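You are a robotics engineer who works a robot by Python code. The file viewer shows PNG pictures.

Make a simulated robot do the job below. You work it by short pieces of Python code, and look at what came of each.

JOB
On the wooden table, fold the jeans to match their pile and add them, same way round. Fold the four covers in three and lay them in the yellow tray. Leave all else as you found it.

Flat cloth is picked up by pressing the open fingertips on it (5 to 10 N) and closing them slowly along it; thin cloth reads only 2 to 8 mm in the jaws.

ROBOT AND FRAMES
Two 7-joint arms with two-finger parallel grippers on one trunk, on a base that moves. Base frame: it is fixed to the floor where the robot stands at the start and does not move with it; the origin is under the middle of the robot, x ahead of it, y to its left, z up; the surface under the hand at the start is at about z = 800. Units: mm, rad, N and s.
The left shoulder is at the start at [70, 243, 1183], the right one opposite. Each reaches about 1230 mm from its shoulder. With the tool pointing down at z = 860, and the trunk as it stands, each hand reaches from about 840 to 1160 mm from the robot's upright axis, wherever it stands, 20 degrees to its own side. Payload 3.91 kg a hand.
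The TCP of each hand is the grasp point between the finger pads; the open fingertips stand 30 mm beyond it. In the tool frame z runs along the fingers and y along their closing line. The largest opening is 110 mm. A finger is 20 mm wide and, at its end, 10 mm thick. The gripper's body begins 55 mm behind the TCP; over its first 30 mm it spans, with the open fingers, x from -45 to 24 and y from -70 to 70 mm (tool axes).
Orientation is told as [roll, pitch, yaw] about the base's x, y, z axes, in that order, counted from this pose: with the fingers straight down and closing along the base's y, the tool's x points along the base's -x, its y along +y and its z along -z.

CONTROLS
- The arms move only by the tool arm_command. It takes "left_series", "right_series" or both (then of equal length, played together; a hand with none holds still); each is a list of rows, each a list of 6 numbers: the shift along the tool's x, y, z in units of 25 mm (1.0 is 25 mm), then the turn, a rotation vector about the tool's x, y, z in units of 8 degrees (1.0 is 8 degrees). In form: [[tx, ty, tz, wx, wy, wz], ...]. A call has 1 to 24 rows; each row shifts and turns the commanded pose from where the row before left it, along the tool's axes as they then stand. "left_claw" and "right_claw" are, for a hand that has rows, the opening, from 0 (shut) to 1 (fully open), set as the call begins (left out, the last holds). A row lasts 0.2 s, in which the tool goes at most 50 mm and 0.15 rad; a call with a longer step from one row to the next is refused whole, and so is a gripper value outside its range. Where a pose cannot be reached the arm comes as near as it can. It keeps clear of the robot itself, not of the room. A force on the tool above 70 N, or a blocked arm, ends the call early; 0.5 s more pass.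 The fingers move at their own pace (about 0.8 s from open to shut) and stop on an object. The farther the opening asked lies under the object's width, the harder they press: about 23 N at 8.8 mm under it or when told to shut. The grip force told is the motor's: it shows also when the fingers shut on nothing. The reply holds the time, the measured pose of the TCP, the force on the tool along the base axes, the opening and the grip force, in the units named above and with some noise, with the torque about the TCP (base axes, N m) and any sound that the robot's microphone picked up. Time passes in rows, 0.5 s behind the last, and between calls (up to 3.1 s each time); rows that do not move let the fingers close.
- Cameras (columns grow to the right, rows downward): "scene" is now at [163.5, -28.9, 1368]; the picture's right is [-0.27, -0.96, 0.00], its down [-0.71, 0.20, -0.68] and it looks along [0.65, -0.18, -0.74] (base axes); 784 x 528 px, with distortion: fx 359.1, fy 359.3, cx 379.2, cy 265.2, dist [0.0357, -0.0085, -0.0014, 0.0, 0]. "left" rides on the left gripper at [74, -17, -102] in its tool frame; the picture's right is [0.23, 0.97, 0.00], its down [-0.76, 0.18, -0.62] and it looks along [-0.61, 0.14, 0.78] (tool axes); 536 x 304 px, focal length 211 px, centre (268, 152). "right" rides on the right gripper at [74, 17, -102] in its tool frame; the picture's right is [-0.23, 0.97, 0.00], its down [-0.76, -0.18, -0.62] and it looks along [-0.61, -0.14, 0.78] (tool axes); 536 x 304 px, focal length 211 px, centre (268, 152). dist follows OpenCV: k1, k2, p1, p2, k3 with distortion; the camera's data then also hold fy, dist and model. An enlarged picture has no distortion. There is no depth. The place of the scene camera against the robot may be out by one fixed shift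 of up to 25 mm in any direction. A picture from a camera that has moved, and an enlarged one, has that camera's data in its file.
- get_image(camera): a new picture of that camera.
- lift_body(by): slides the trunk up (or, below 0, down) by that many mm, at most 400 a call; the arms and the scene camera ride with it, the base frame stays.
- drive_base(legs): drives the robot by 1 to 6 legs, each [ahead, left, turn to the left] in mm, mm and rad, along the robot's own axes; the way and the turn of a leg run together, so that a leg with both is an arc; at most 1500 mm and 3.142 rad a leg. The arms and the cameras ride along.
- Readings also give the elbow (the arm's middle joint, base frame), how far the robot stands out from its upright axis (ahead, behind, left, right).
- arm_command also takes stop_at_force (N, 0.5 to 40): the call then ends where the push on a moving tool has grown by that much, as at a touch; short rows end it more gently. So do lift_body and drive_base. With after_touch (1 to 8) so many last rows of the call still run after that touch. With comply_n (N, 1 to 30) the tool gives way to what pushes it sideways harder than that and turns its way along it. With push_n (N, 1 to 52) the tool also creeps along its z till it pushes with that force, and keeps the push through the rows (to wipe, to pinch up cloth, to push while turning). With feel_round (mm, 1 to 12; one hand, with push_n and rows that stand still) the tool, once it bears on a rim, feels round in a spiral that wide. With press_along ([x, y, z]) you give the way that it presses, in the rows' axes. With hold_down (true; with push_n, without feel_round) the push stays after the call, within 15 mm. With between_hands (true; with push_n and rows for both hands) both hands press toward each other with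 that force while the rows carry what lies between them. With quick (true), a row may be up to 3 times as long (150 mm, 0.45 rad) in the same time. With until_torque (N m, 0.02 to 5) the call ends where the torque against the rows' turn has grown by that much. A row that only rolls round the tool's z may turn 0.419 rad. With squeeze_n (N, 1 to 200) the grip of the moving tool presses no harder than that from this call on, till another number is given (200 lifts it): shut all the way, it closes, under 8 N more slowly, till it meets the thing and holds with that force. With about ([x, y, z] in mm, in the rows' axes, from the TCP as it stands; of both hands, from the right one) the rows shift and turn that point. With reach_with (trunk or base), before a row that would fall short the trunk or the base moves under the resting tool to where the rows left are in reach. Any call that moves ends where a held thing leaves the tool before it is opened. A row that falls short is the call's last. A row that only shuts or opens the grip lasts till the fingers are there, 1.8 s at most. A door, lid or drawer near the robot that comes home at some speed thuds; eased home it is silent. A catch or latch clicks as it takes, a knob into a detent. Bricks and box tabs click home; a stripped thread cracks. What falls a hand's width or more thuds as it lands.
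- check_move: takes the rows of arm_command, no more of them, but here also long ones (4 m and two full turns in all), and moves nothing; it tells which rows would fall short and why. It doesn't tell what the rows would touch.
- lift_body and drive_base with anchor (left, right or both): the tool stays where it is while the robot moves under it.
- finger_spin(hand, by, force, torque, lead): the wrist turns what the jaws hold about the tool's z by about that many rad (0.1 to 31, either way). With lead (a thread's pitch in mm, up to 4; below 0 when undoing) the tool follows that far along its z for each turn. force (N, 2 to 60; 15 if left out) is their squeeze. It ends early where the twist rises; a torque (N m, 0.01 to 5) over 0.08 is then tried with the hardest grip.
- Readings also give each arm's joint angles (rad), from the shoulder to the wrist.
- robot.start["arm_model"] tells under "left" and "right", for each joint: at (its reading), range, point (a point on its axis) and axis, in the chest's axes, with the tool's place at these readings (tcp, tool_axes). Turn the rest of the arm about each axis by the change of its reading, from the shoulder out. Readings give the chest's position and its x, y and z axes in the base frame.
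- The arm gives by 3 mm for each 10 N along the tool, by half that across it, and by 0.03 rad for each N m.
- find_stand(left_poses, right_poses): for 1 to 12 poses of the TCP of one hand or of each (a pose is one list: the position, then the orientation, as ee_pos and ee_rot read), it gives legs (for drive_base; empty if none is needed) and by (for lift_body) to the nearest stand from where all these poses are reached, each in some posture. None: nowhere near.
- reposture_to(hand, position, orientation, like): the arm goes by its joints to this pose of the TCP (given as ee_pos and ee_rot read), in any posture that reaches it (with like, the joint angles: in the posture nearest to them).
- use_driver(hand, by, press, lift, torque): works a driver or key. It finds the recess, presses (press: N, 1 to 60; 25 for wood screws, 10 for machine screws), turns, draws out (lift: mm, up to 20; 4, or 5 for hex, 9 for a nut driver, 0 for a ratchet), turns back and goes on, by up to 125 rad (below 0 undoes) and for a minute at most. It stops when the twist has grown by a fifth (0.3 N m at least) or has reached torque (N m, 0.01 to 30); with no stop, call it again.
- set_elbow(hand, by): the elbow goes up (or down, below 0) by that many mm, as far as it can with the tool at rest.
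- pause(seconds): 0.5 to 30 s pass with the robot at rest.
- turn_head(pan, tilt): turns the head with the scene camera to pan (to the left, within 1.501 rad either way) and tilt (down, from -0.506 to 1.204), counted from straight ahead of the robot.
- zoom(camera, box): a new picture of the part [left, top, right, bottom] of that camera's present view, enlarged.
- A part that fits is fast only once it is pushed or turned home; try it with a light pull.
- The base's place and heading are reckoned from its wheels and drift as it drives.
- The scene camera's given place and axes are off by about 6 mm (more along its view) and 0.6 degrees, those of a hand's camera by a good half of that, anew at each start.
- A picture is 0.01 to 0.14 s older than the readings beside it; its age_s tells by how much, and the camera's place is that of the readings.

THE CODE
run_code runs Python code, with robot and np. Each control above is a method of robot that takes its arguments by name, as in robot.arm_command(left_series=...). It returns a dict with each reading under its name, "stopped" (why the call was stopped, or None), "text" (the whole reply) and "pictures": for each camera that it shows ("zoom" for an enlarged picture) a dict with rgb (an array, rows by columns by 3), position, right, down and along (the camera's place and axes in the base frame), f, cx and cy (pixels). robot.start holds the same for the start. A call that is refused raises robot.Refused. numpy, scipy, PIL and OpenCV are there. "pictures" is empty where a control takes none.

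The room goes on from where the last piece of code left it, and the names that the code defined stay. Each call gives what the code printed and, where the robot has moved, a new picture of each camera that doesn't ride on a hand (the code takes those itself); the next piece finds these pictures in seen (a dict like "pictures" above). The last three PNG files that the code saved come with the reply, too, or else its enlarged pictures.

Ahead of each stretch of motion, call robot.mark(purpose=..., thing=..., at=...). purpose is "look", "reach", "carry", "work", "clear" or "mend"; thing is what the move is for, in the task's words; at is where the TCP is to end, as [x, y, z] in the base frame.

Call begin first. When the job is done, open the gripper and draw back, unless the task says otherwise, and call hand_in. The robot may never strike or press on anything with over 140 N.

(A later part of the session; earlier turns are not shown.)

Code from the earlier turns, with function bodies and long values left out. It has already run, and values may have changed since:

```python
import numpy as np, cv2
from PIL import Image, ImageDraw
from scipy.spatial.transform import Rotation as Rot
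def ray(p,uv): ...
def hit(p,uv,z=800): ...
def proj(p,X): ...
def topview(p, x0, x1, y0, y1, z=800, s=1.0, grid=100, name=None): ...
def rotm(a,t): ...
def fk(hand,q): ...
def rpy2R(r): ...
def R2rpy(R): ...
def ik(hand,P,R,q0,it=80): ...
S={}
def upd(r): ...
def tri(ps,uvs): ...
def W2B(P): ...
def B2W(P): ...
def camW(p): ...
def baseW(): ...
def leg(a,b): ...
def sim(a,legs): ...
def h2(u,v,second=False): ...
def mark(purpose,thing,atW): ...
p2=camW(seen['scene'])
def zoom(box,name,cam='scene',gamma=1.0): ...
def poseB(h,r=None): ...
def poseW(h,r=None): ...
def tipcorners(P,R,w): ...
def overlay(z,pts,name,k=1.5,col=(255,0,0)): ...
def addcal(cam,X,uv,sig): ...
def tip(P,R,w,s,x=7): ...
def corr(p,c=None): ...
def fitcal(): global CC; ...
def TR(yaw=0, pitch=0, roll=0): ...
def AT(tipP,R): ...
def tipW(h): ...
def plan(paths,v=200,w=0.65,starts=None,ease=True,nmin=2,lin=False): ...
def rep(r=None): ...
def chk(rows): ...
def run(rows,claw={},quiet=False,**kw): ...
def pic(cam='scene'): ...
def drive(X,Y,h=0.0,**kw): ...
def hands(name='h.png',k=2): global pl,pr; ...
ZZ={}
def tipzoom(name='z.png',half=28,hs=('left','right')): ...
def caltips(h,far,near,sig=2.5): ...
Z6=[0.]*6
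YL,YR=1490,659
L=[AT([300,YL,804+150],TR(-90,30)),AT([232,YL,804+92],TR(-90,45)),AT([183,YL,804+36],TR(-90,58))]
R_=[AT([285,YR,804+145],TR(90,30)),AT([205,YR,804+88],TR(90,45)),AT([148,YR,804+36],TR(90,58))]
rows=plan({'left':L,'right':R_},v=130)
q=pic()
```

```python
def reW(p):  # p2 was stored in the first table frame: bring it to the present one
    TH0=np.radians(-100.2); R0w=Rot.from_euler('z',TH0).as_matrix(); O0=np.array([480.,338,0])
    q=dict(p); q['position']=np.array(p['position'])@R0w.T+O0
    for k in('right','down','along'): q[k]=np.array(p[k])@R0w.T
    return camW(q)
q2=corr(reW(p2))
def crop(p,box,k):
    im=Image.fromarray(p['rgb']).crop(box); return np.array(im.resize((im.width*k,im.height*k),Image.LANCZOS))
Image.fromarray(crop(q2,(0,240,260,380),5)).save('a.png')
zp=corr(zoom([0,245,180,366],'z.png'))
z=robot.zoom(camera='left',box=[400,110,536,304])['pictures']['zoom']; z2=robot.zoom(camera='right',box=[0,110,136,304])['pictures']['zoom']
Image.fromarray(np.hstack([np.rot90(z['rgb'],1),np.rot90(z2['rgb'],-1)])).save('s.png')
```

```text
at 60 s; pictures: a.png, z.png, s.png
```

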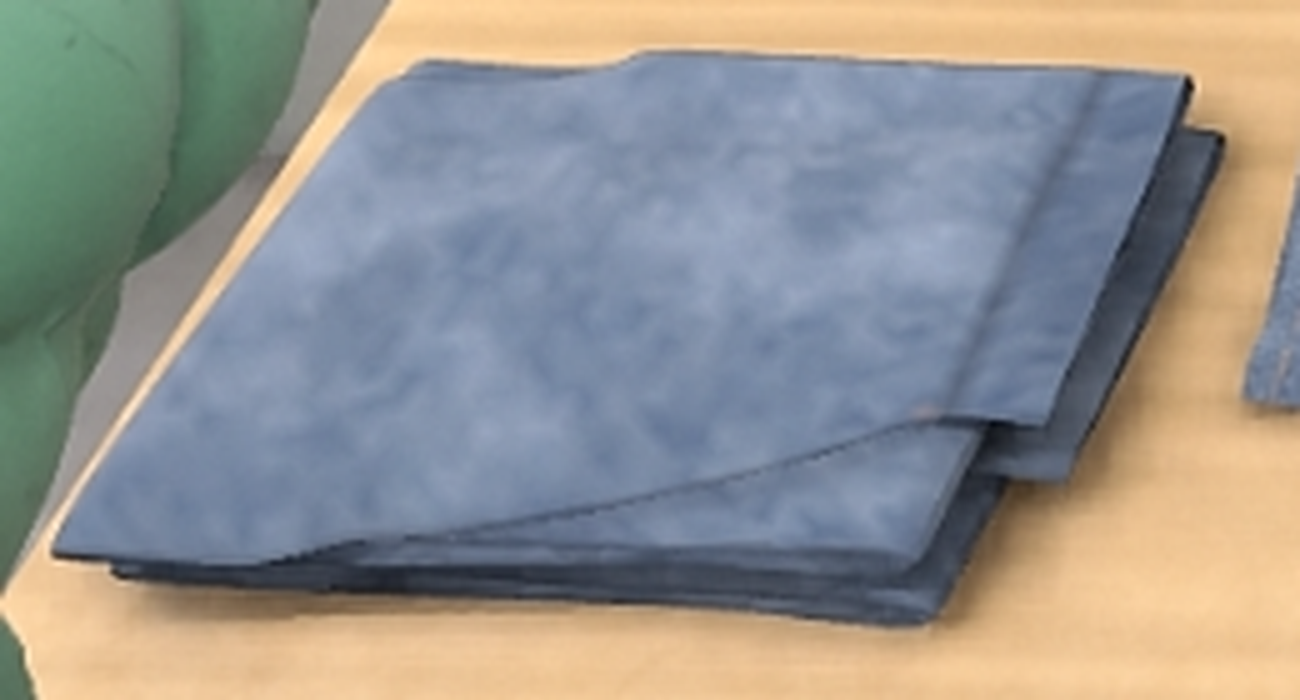

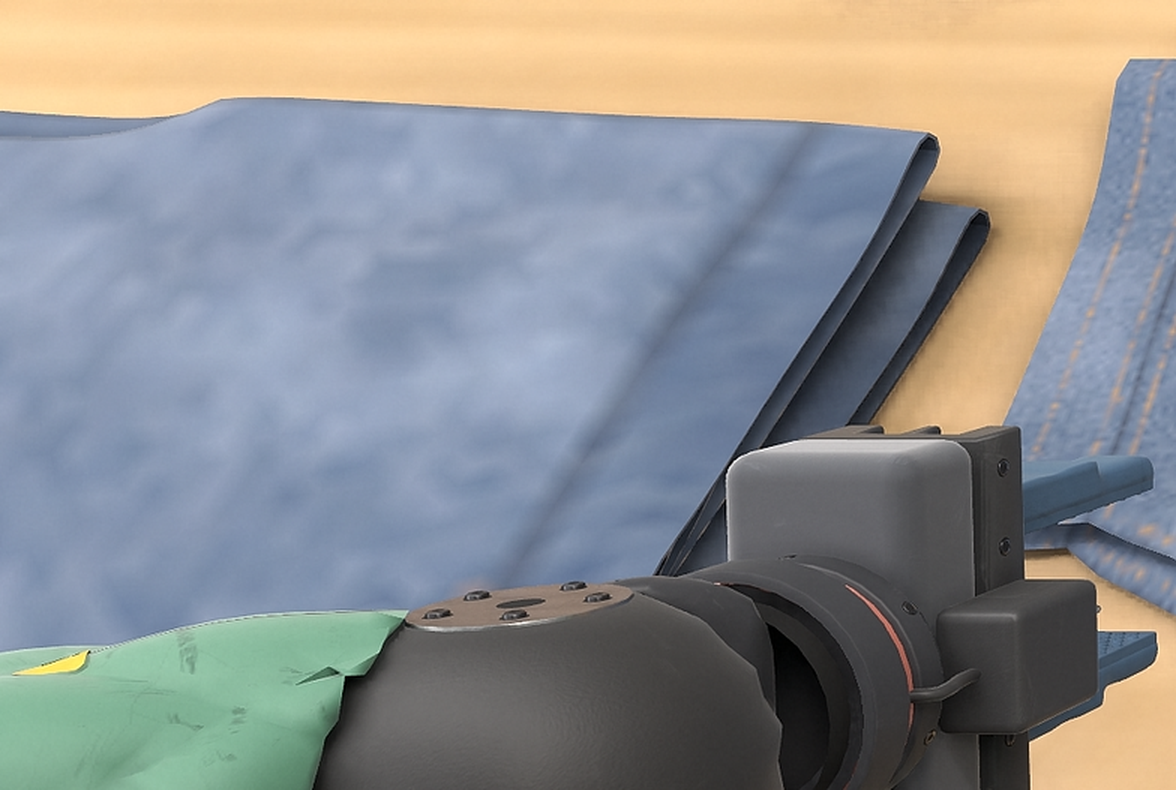

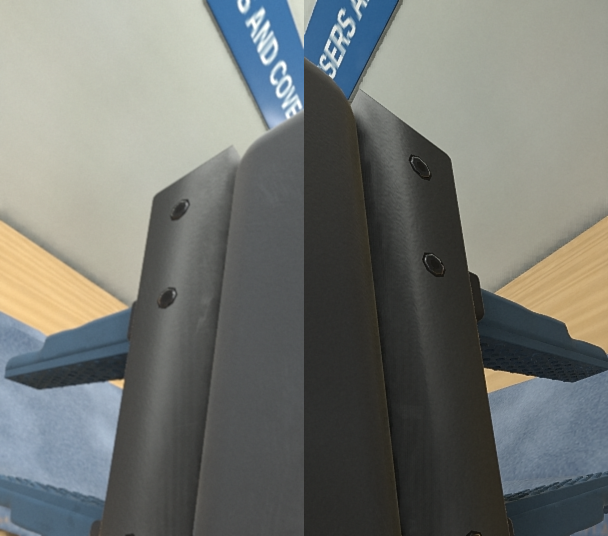

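```python
A=lambda u,v:[u/5-.5,v/5+240-.5]; B=lambda u,v:[u/1.5-.5,v/1.5-.5]
print('top far waist',tri([q2,zp],[A(1186,76),B(930,133)]))
print('low far waist',tri([q2,zp],[A(1219,132),B(982,210)]))
print('crotch bump',tri([q2,zp],[A(640,53),B(222,100)]))
print('table ref waist',hit(q2,[[277,195]],805))
for n,uv,z_ in[('left near',(52,552),835),('left far',(385,85),840),('waist near',(1047,426),845),('waist far',(1186,76),850),('rfold near',(918,565),835),('rfold mid',(990,425),835),('low rfold',(938,612),810),('low left',(110,572),815),('hip near',(265,562),840),('crotch',(640,53),850)]:
    print(n,hit(q2,[A(*uv)],z_).round())
```

```text
top far waist (array([ 307.45105336, 1664.74207508,  833.85697551]), [0.0, 0.0])
low far waist (array([ 292.28891624, 1653.42231398,  805.82914365]), [0.6, 0.6])
crotch bump (array([ 316.65614262, 1935.79982536,  838.94461912]), [0.3, 0.3])
table ref waist [[ 555.14067009 1613.07117046  805.        ]]
left near [[  55. 2067.  835.]]
left far [[ 295. 2049.  840.]]
waist near [[ 108. 1673.  845.]]
waist far [[ 295. 1657.  850.]]
rfold near [[  49. 1713.  835.]]
rfold mid [[ 113. 1703.  835.]]
low rfold [[  38. 1712.  810.]]
low left [[  55. 2060.  815.]]
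hip near [[  49. 1974.  840.]]
crotch [[ 308. 1926.  850.]]
at 60 s; pictures: none, as the robot has not moved
```

```python
def fk_chk(paths):
    # long-row reach test through waypoints
    rows={}
    for h,ws in paths.items():
        a=poseW(h); rr=[]
        for b in ws:
            rr.append([float(x) for x in np.r_[a[1].T@(b[0]-a[0])/25,Rot.from_matrix(a[1].T@b[1]).as_rotvec()/np.radians(8)]]); a=b
        rows[h]=rr
    t=robot.check_move(**{h+'_series':v for h,v in rows.items()})['text']; print(t); return 'every row' in t
for tl in(25,35,45,55):
    print(tl,end=' ')
    fk_chk({'right':[AT([178,602,850],TR(0)),AT([178,602,805],TR(0)),AT([178,850,1010],TR(0,0,-10)),AT([178,1080,840],TR(0,0,-tl))]})
for tl in(45,):
    fk_chk({'right':[AT([178,602,850],TR(0)),AT([255,1300,900],TR(0)),AT([255,1570,805],TR(0)),AT([255,1240,1120],TR(0,0,10)),AT([255,905,850],TR(0,0,tl))]})
```

```text
25 every row is in reach
35 every row is in reach
45 every row is in reach
55 every row is in reach
right hand would fall short: row 3, 4 (row 3: the arm would meet the robot's body; short by 58.0 mm and 0.0 rad; another posture of the arm reaches the last pose; with reach_with the robot looks for a place from which the rows are in reach)
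at 60 s; pictures: scene
```

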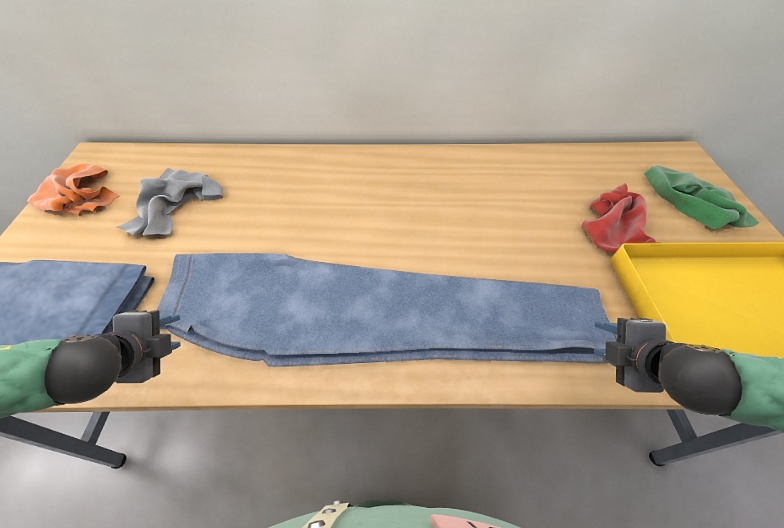

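```python
mark('reach','jeans',[178,602,870])
run(plan({'right':[AT([178,602,845],TR(0))]},v=200,w=.72),claw={'right':.55})
def hv(h,x0,x1,y0,y1,z=806,name='ht.png',s=2.5,grid=50):
    p=pic(h); a=topview(p,x0,x1,y0,y1,z=z,s=s,grid=grid)
    b=np.array(Image.fromarray(p['rgb']).resize((int(536*a.shape[0]/304/1.5),int(a.shape[0]/1.5)),Image.LANCZOS))
    b=np.vstack([b,np.zeros((a.shape[0]-b.shape[0],b.shape[1],3),np.uint8)])
    Image.fromarray(np.hstack([a,b])).save(name); return p
hv('right',60,310,480,730)
q=pic(); topview(q,0,400,450,850,z=808,s=2,grid=50,name='top0.png');
```

```text
L tip [  99.9 1490.1  893.1] rpy [ 40.2  -0.1 -89.9] F [ 0.6 -0.2  0.1] w 41.9 g 0.0 elb [-270. 1851. 1329.]
R tip [177.2 602.  845.5] rpy [-0.2  0.1  0.1] F [ 0.1 -0.5 -0.1] w 60.6 g 0.0 elb [-227.  329. 1193.]
t 62.5 stopped None ["right joints allow a turn about the tool's z of: [2.967, -3.665]"]
at 63 s; pictures: scene, ht.png, top0.png
```

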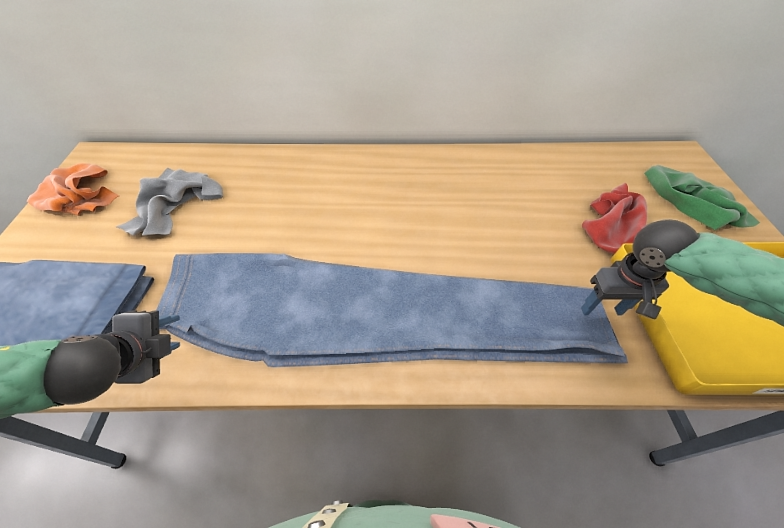

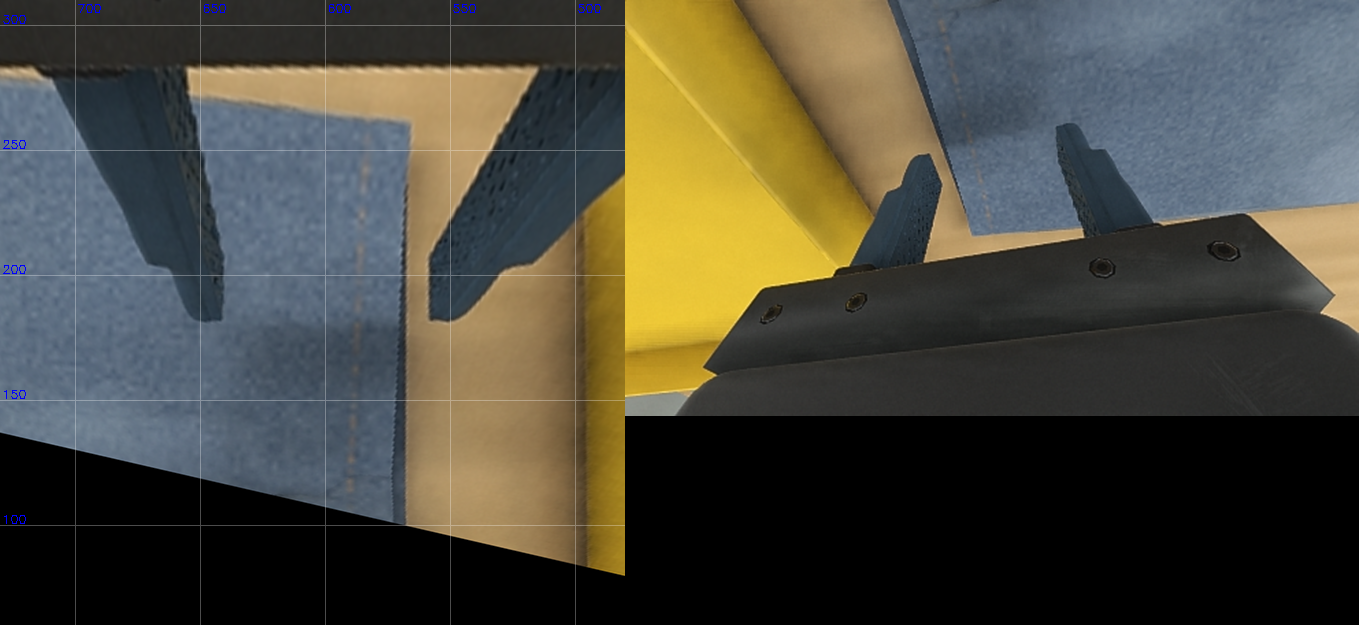

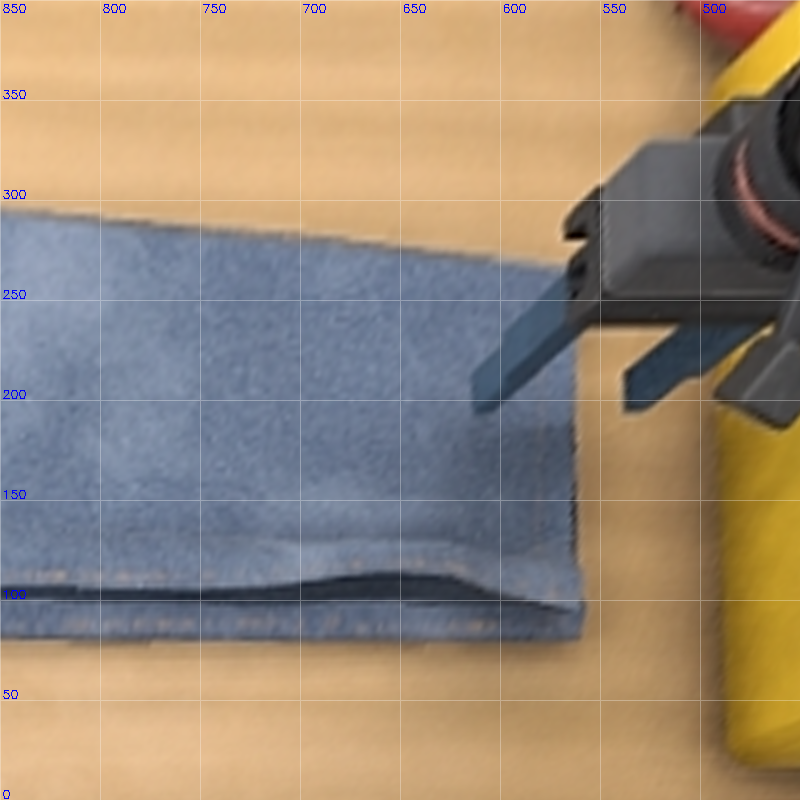

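```python
def pinch(hs,n=8,push=7.5,pre=5,sq=7.5):
    run({h:[Z6]*pre for h in hs},push_n=push,quiet=True)
    print('pressed',[(tipW(h).round(1),S[h+'_wrist_force']) for h in hs])
    run({h:[Z6]*n for h in hs},claw={h:0 for h in hs},push_n=push,squeeze_n=sq,quiet=True)
    print('soft',[(S[h+'_width'],S[h+'_gripper_force']) for h in hs])
    return run({h:[Z6]*2 for h in hs},claw={h:0 for h in hs},squeeze_n=200)
mark('reach','jeans',[176,610,836])
run(plan({'right':[AT([176,610,810],TR(0))]},v=100),quiet=True)
mark('work','jeans',[176,610,835])
pinch(['right'],push=8.5)
hv('right',60,310,480,730)
tipzoom(hs=['right'],half=45)
```

```text
pressed [(array([176.4, 610. , 805.8]), [-1.1, 1.2, 8.3])]
soft [(13.0, 6.1)]
L tip [  99.7 1490.9  892.8] rpy [ 40.2  -0.2 -89.9] F [ 0.4 -0.1  0.2] w 41.9 g 0.2 elb [-270. 1851. 1328.]
R tip [177.3 611.6 805.3] rpy [ 0.2 -0.3  0.1] F [-0.7  0.7 10.2] w 10.8 g 23.1 elb [-225.  340. 1167.]
t 72.3 stopped None ['left_mean force: [-0.26, -0.35, 0.19]', 'right_mean force: [0.73, 0.14, 9.91]', "right joints allow a turn about the tool's z of: [3.665, -3.665]"]
right (527, 784, 3)
at 72 s; pictures: scene, ht.png, z.png
```

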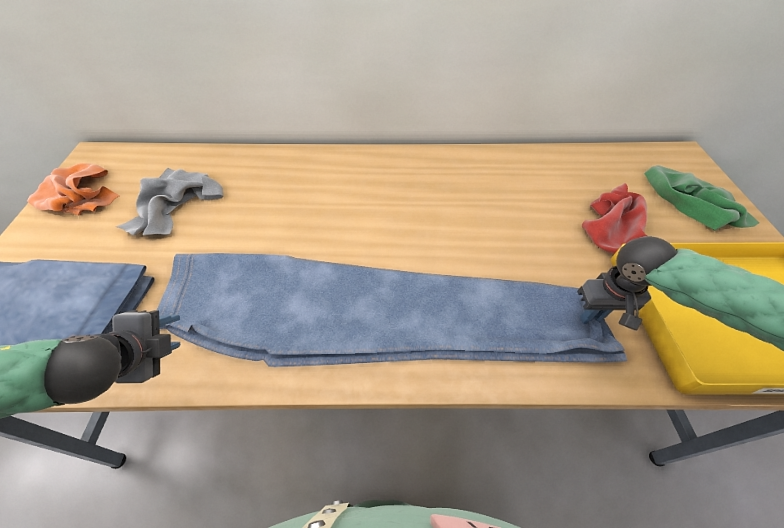

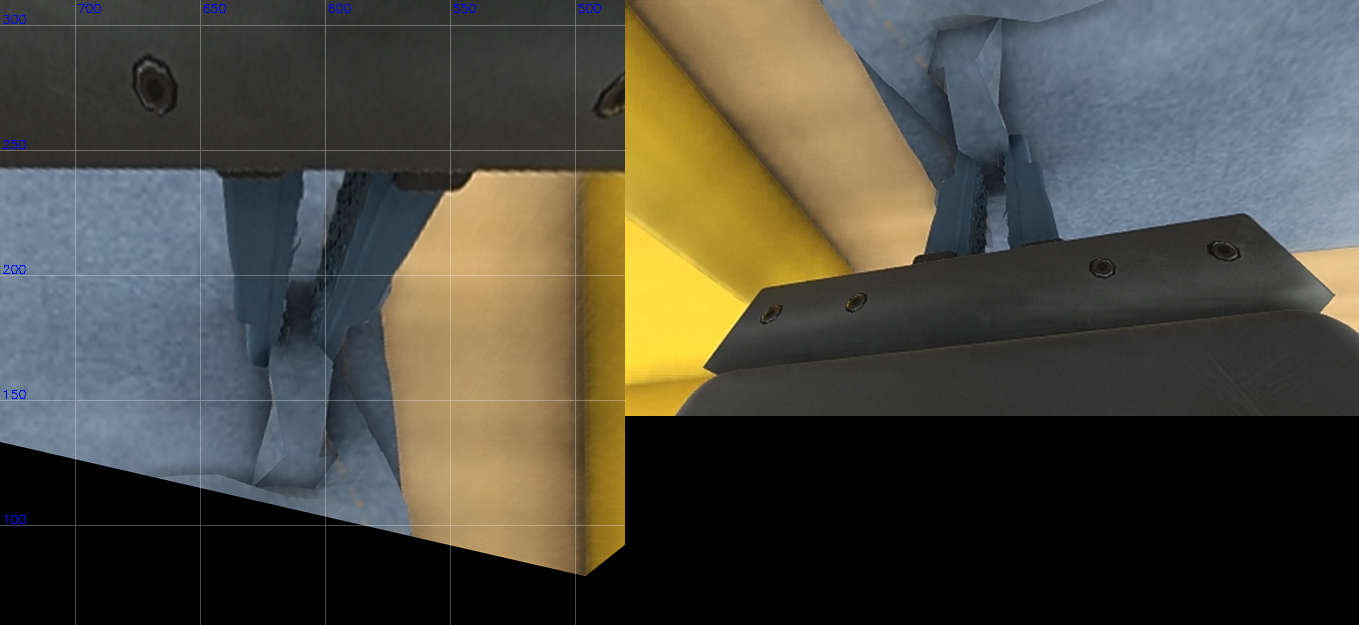

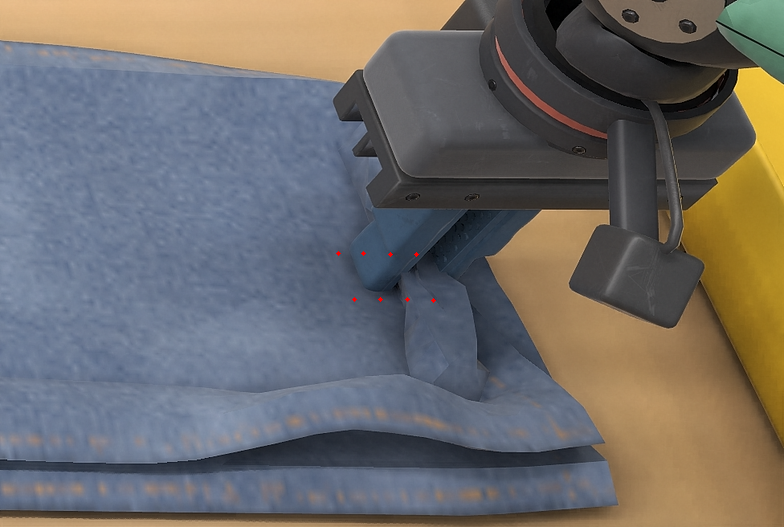

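```python
mark('work','jeans',[176,625,885])
run(plan({'right':[AT([176,622,855],TR(0))]},v=90))
hv('right',60,310,480,730)
tipzoom(hs=['right'],half=55)
```

```text
L tip [  99.8 1490.6  893.2] rpy [ 40.1  -0.2 -89.9] F [ 0.6 -0.3  0.1] w 41.9 g 0.1 elb [-270. 1851. 1329.]
R tip [175.8 620.5 851.3] rpy [-0.3  0.2  0.1] F [ 0.   0.4 -0.7] w 10.5 g 22.3 elb [-223.  333. 1184.]
t 73.4 stopped None ["right joints allow a turn about the tool's z of: [2.793, -3.665]"]
right (527, 784, 3)
at 74 s; pictures: scene, ht.png, z.png
```

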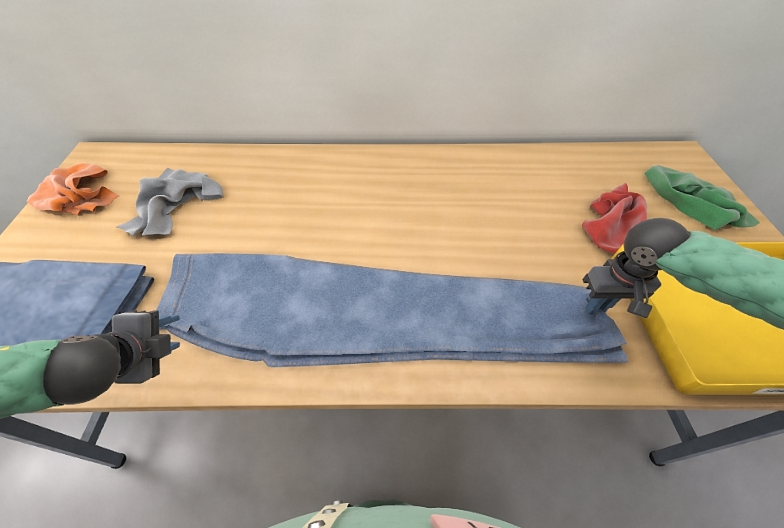

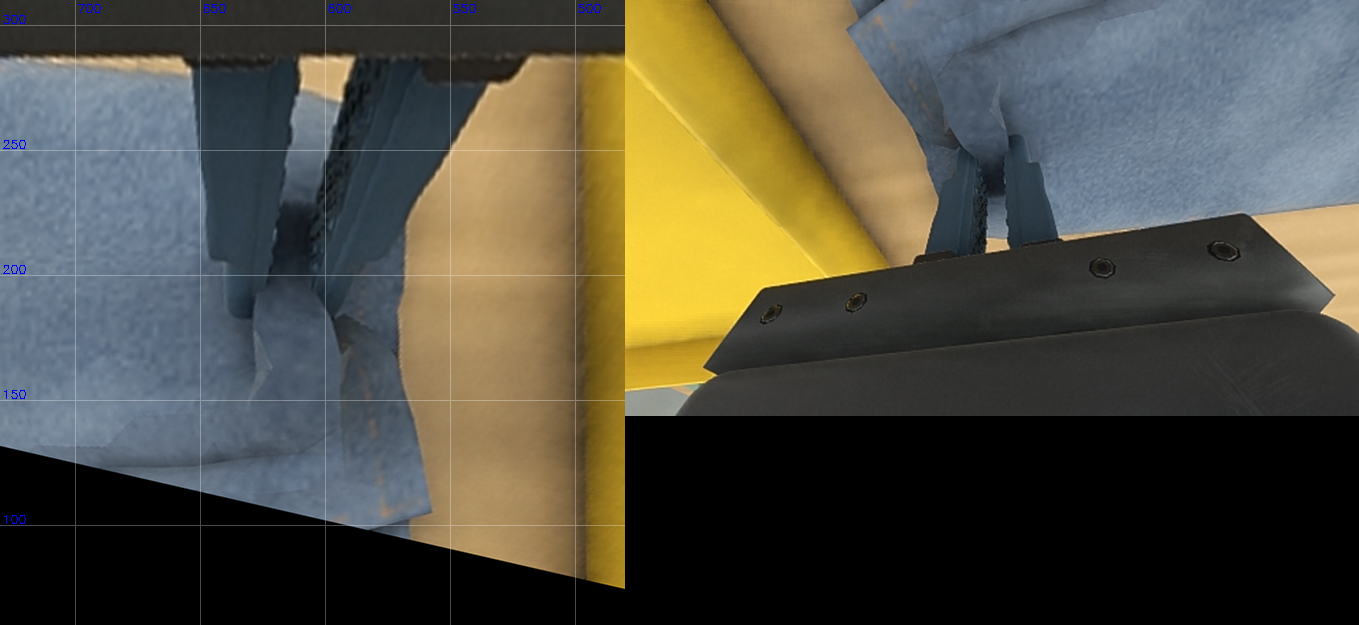

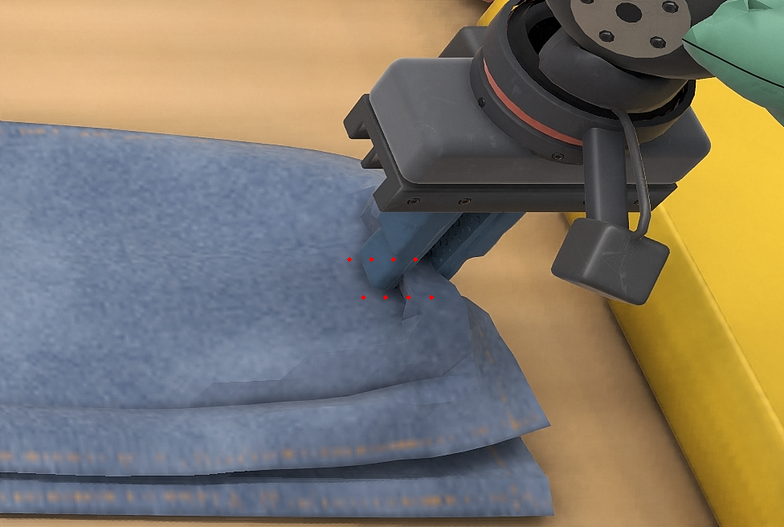

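```python
zz=corr(ZZ['right'][0]); print(hit(zz,[[552,515],[550,426]],803).round())
zoom([540,325,640,375],'z.png',gamma=.75)
q=pic(); topview(q,0,400,450,850,z=803,s=2,grid=50,name='top0.png');
zoom([120,0,330,140],'z2.png',cam='right',gamma=.7);
```

```text
[[ 83. 557. 803.]
 [126. 541. 803.]]
at 74 s; pictures: z.png, top0.png, z2.png
```

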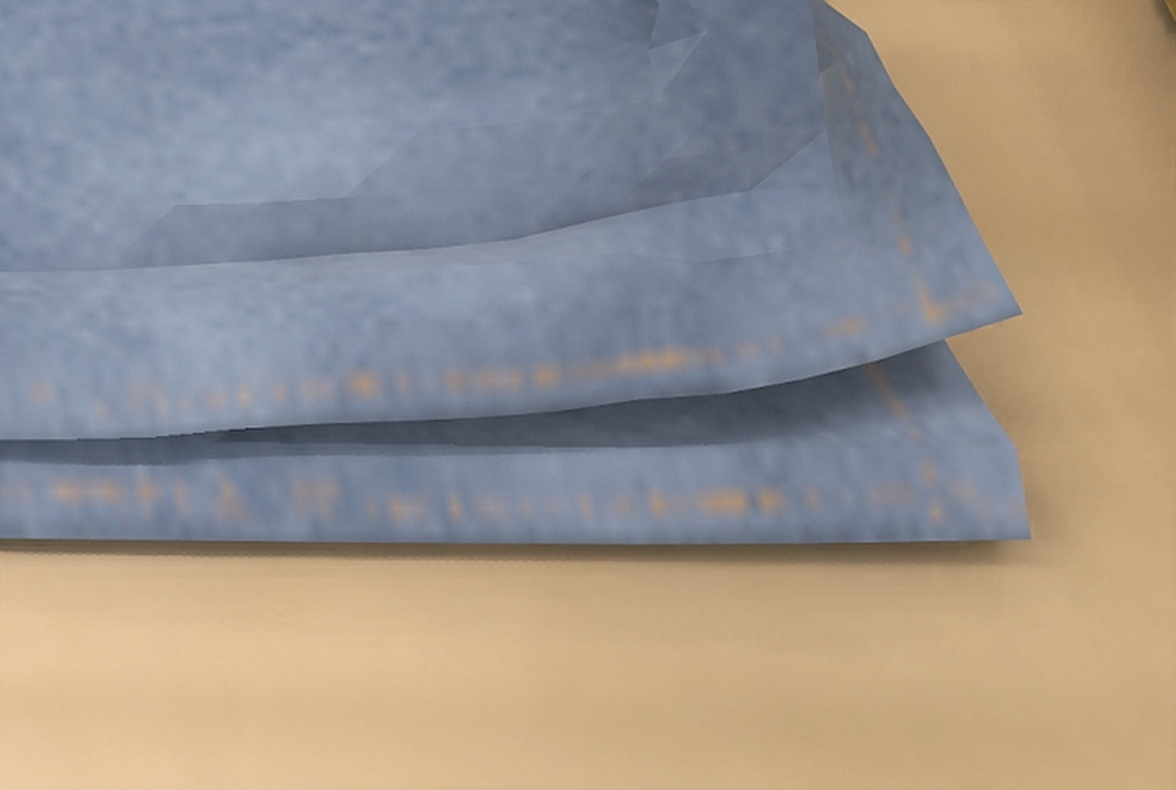

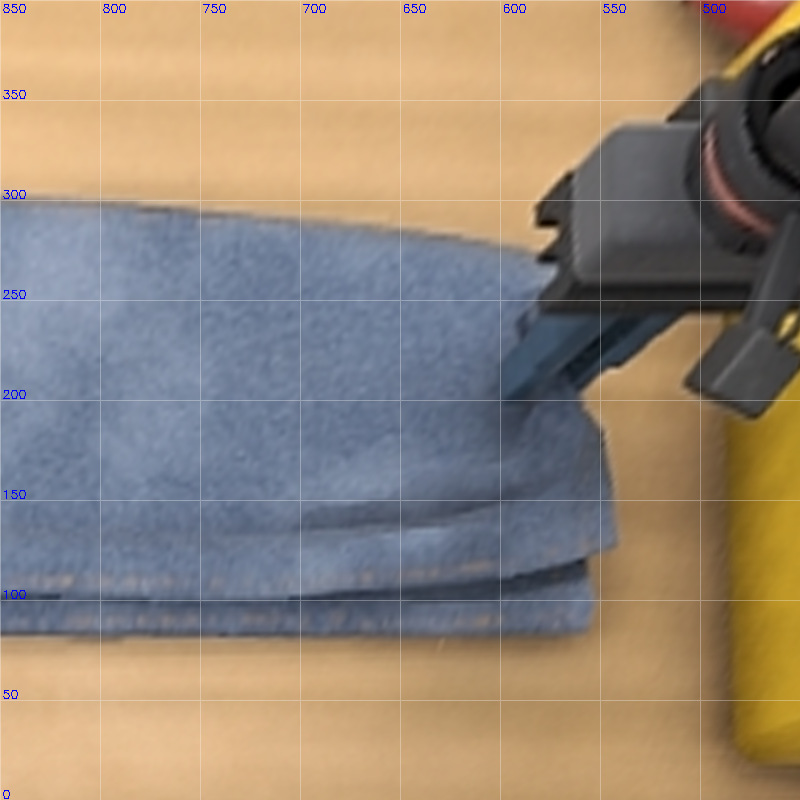

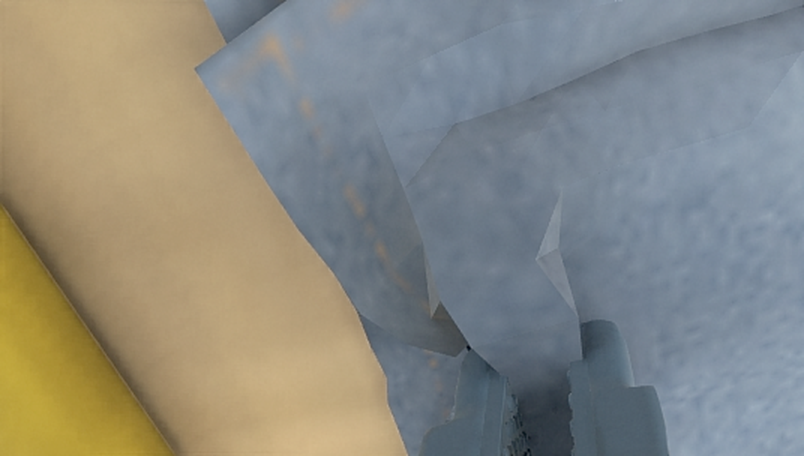

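```python
mark('work','jeans',[176,1110,855])
X=176
rows=plan({'right':[AT([X,700,805+145],TR(0,0,0)),AT([X,800,805+205],TR(0,0,-5)),AT([X,885,805+213],TR(0,0,-14)),AT([X,980,805+165],TR(0,0,-27)),AT([X,1055,805+85],TR(0,0,-40)),AT([X,1088,805+35],TR(0,0,-48))]},v=170)
if 'every row' in chk(rows): run(rows)
q=pic(); topview(q,0,450,500,1400,z=810,s=1.5,grid=50,name='top0.png');
hands()
```

```text
20 rows: every row is in reach
L tip [  99.7 1491.   893.1] rpy [ 40.2  -0.2 -89.9] F [ 0.6 -0.2  0. ] w 41.9 g 0.0 elb [-270. 1851. 1329.]
R tip [ 177.1 1088.3  841.2] rpy [-47.7   0.2  -0. ] F [-0.2 -0.5 -0.6] w 10.3 g 22.0 elb [ 216.  824. 1259.]
t 78.2 stopped None ["right joints allow a turn about the tool's z of: [1.222, -4.712]"]
at 78 s; pictures: scene, top0.png, h.png
```

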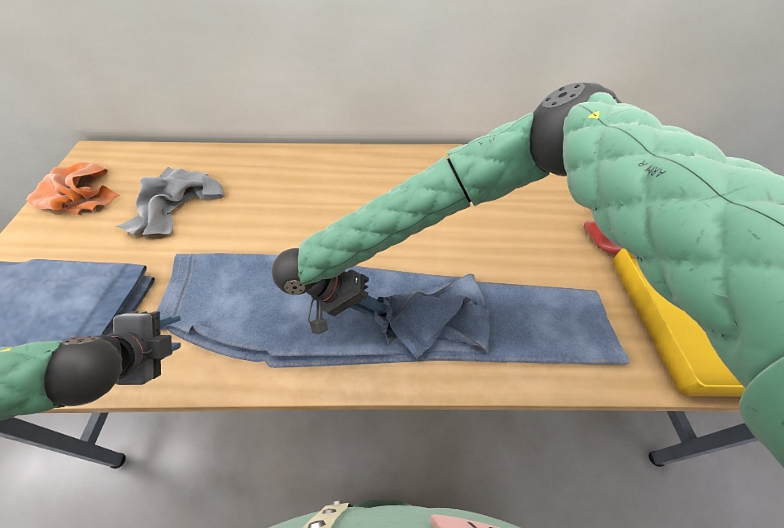

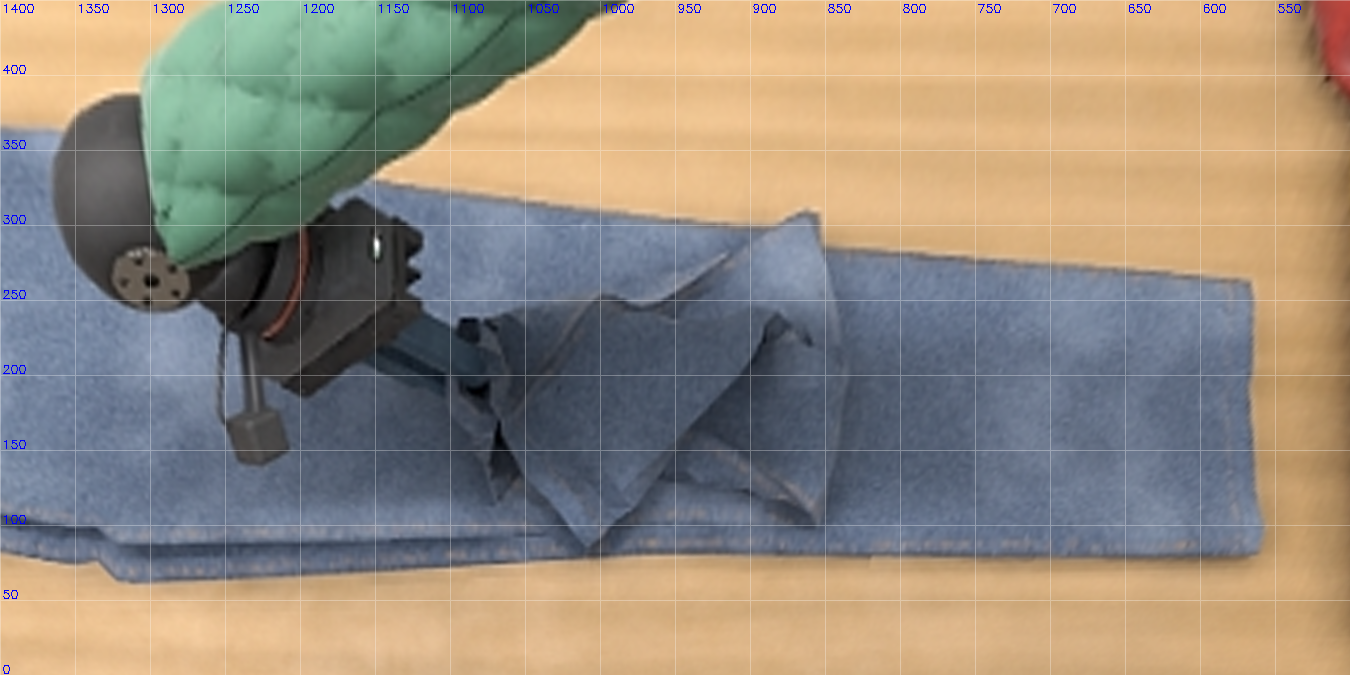

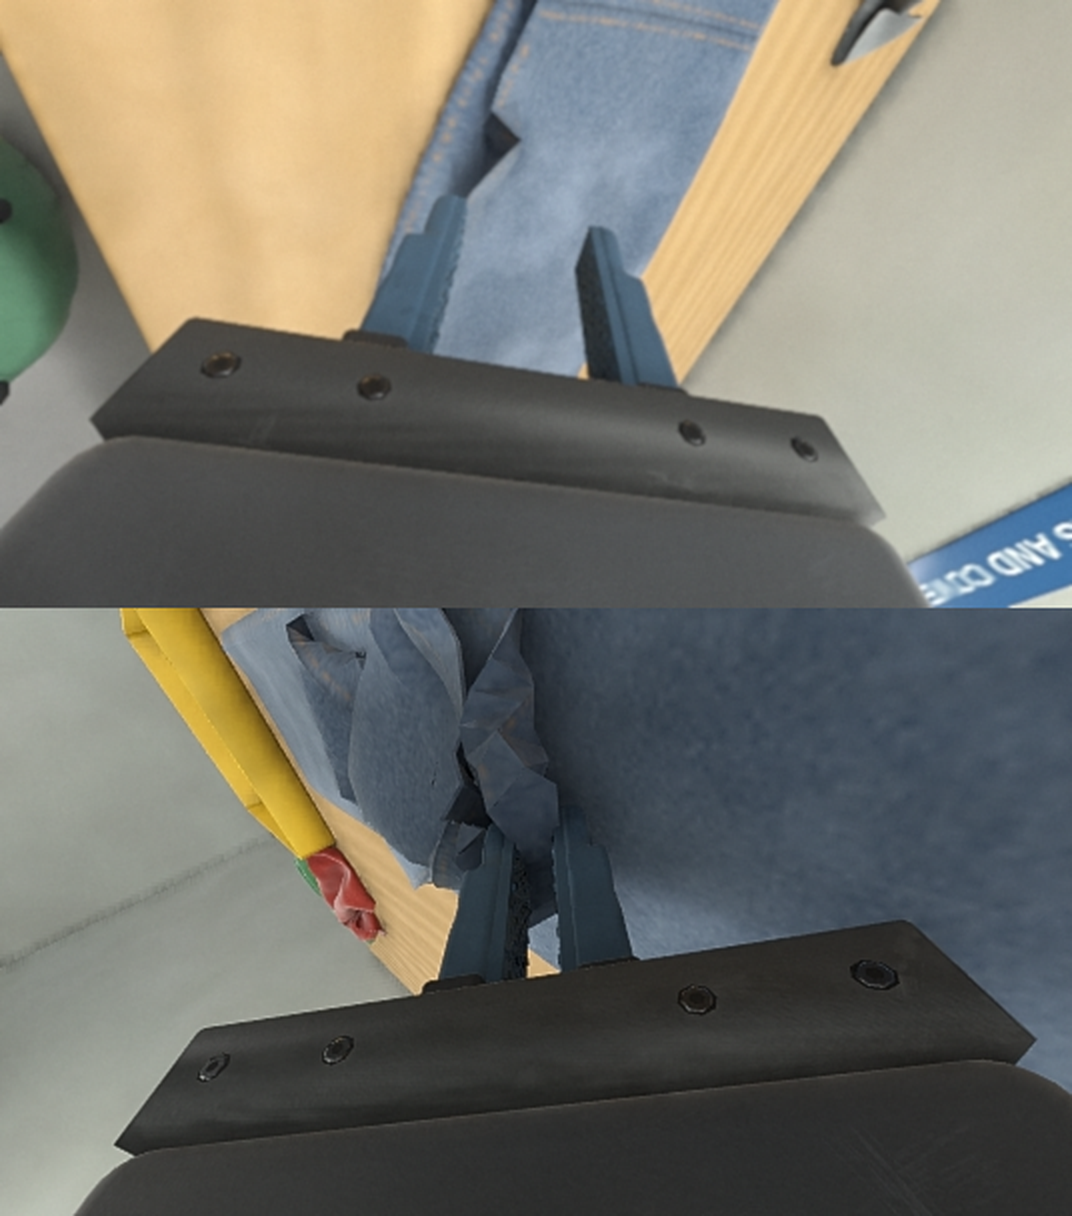

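```python
zoom([350,260,510,370],'z.png',gamma=.8);
zoom([150,0,420,200],'z2.png',cam='left',gamma=.8);
```

```text
at 78 s; pictures: z.png, z2.png
```

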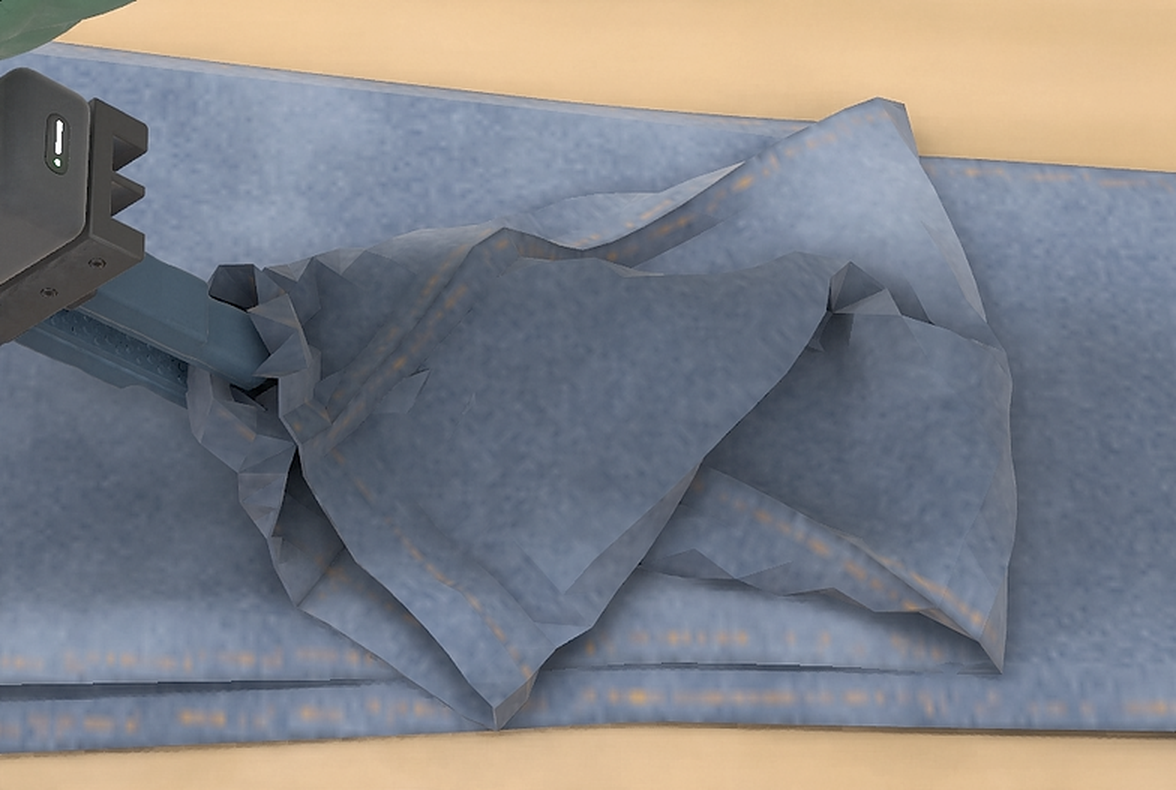

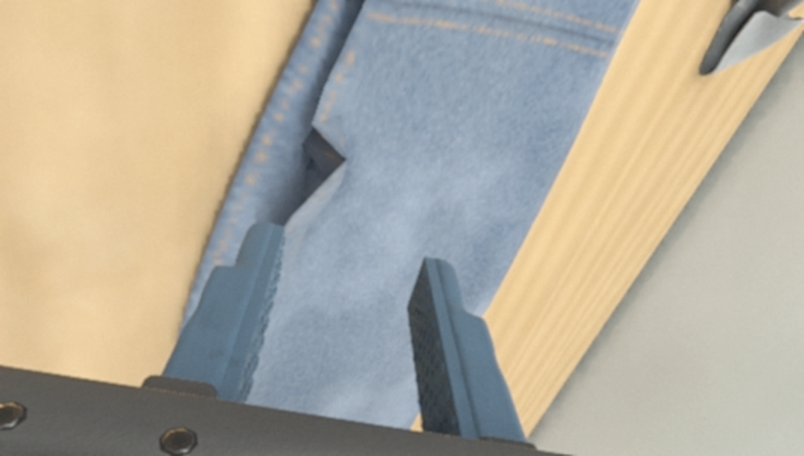

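```python
mark('mend','jeans',[176,606,850])
X=176
rows=plan({'right':[AT([X,1055,805+105],TR(0,0,-38)),AT([X,980,805+190],TR(0,0,-24)),AT([X,885,805+235],TR(0,0,-10)),AT([X,790,805+205],TR(0,0,0)),AT([X,690,805+125],TR(0,0,0)),AT([X,612,805+20],TR(0,0,0))]},v=170)
if 'every row' in chk(rows): run(rows)
q=pic(); topview(q,0,450,500,1400,z=810,s=1.5,grid=50,name='top0.png');
zoom([480,260,660,380],'z.png',gamma=.8);
```

```text
22 rows: every row is in reach
L tip [  99.8 1490.3  893.3] rpy [ 40.1  -0.1 -89.9] F [ 0.7 -0.1 -0.1] w 41.9 g 0.0 elb [-271. 1852. 1329.]
R tip [174.1 611.9 825.8] rpy [-0.1 -0.3 -0.2] F [ 0.3  2.1 -0.5] w 10.5 g 22.3 elb [-126.  322. 1332.]
t 83.2 stopped None ["right joints allow a turn about the tool's z of: [2.094, -3.84]"]
at 83 s; pictures: scene, top0.png, z.png
```

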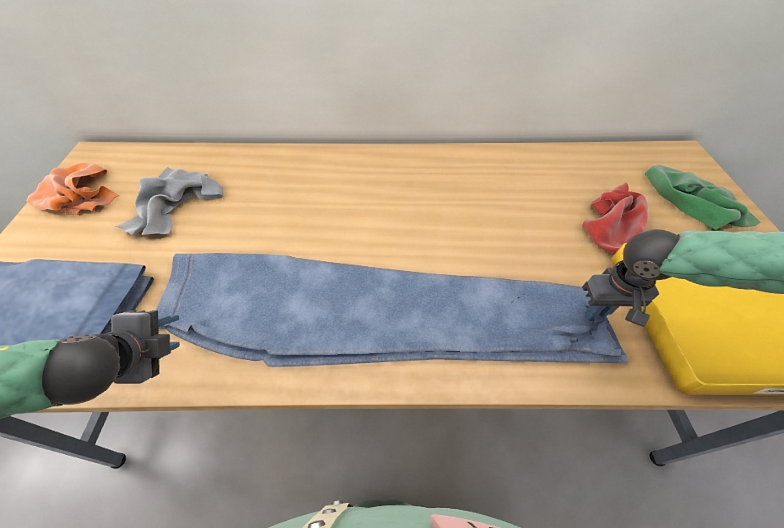

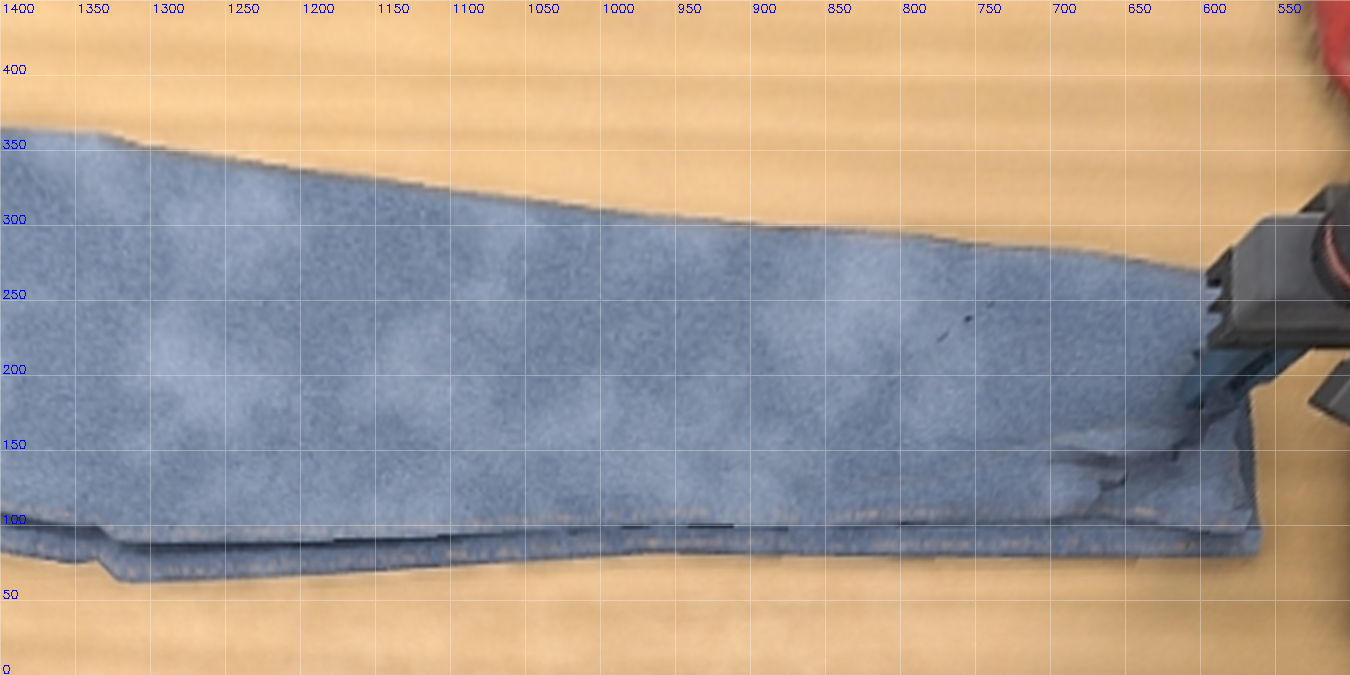

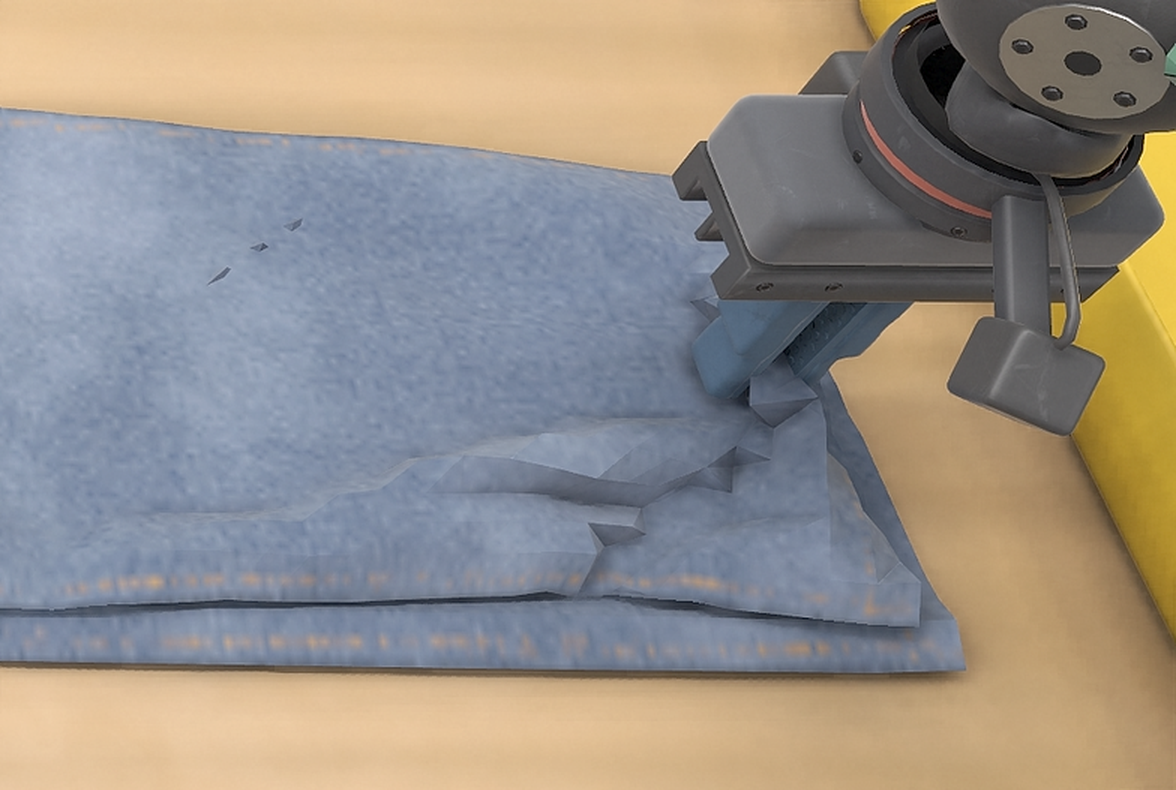

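```python
mark('mend','jeans',[112,590,880])
run(plan({'right':[AT([176,608,814],TR(0))]},v=80),quiet=True)
run({'right':[Z6]},claw={'right':.57},quiet=True)
run(plan({'right':[AT([172,604,845],TR(0,0,1)),AT([112,592,858],TR(0,0,4.5))]},v=130))
q=pic(); topview(q,0,450,500,1400,z=810,s=1.5,grid=50,name='top0.png');
hv('right',40,310,480,730)
for tl in(30,45):
  fk_chk({'left':[AT([243,1100,950],TR(-140)),AT([243,592,860],TR(-179,0,4.5)),AT([243,592,805],TR(-179,0,4.5)),AT([243,870,1020],TR(-179,0,-10)),AT([243,1100,840],TR(-179,0,-tl))],
        'right':[AT([112,592,858],TR(0,0,4.5)),AT([112,592,858],TR(0,0,4.5)),AT([112,592,805],TR(0,0,4.5)),AT([112,870,1020],TR(0,0,-10)),AT([112,1100,840],TR(0,0,-tl))]})
```

```text
L tip [  99.9 1490.3  893.2] rpy [ 40.1  -0.1 -89.8] F [ 0.4 -0.1  0.1] w 41.9 g 0.1 elb [-270. 1851. 1329.]
R tip [112.7 592.2 858.1] rpy [ 4.3 -0.2 -0.1] F [-0.2 -0.2 -0.3] w 63.0 g 0.1 elb [-211.  298. 1349.]
t 87.0 stopped None ["right joints allow a turn about the tool's z of: [2.269, -3.665]"]
left hand would fall short: row 2, 3 (row 2: the arm would meet the robot's body; short by 31.0 mm and 0.035 rad; another posture of the arm reaches the last pose; with reach_with the robot looks for a place from which the rows are in reach)
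left hand would fall short: row 2, 3 (row 2: the arm would meet the robot's body; short by 31.0 mm and 0.035 rad; another posture of the arm reaches the last pose; with reach_with the robot looks for a place from which the rows are in reach)
at 87 s; pictures: scene, top0.png, ht.png
```

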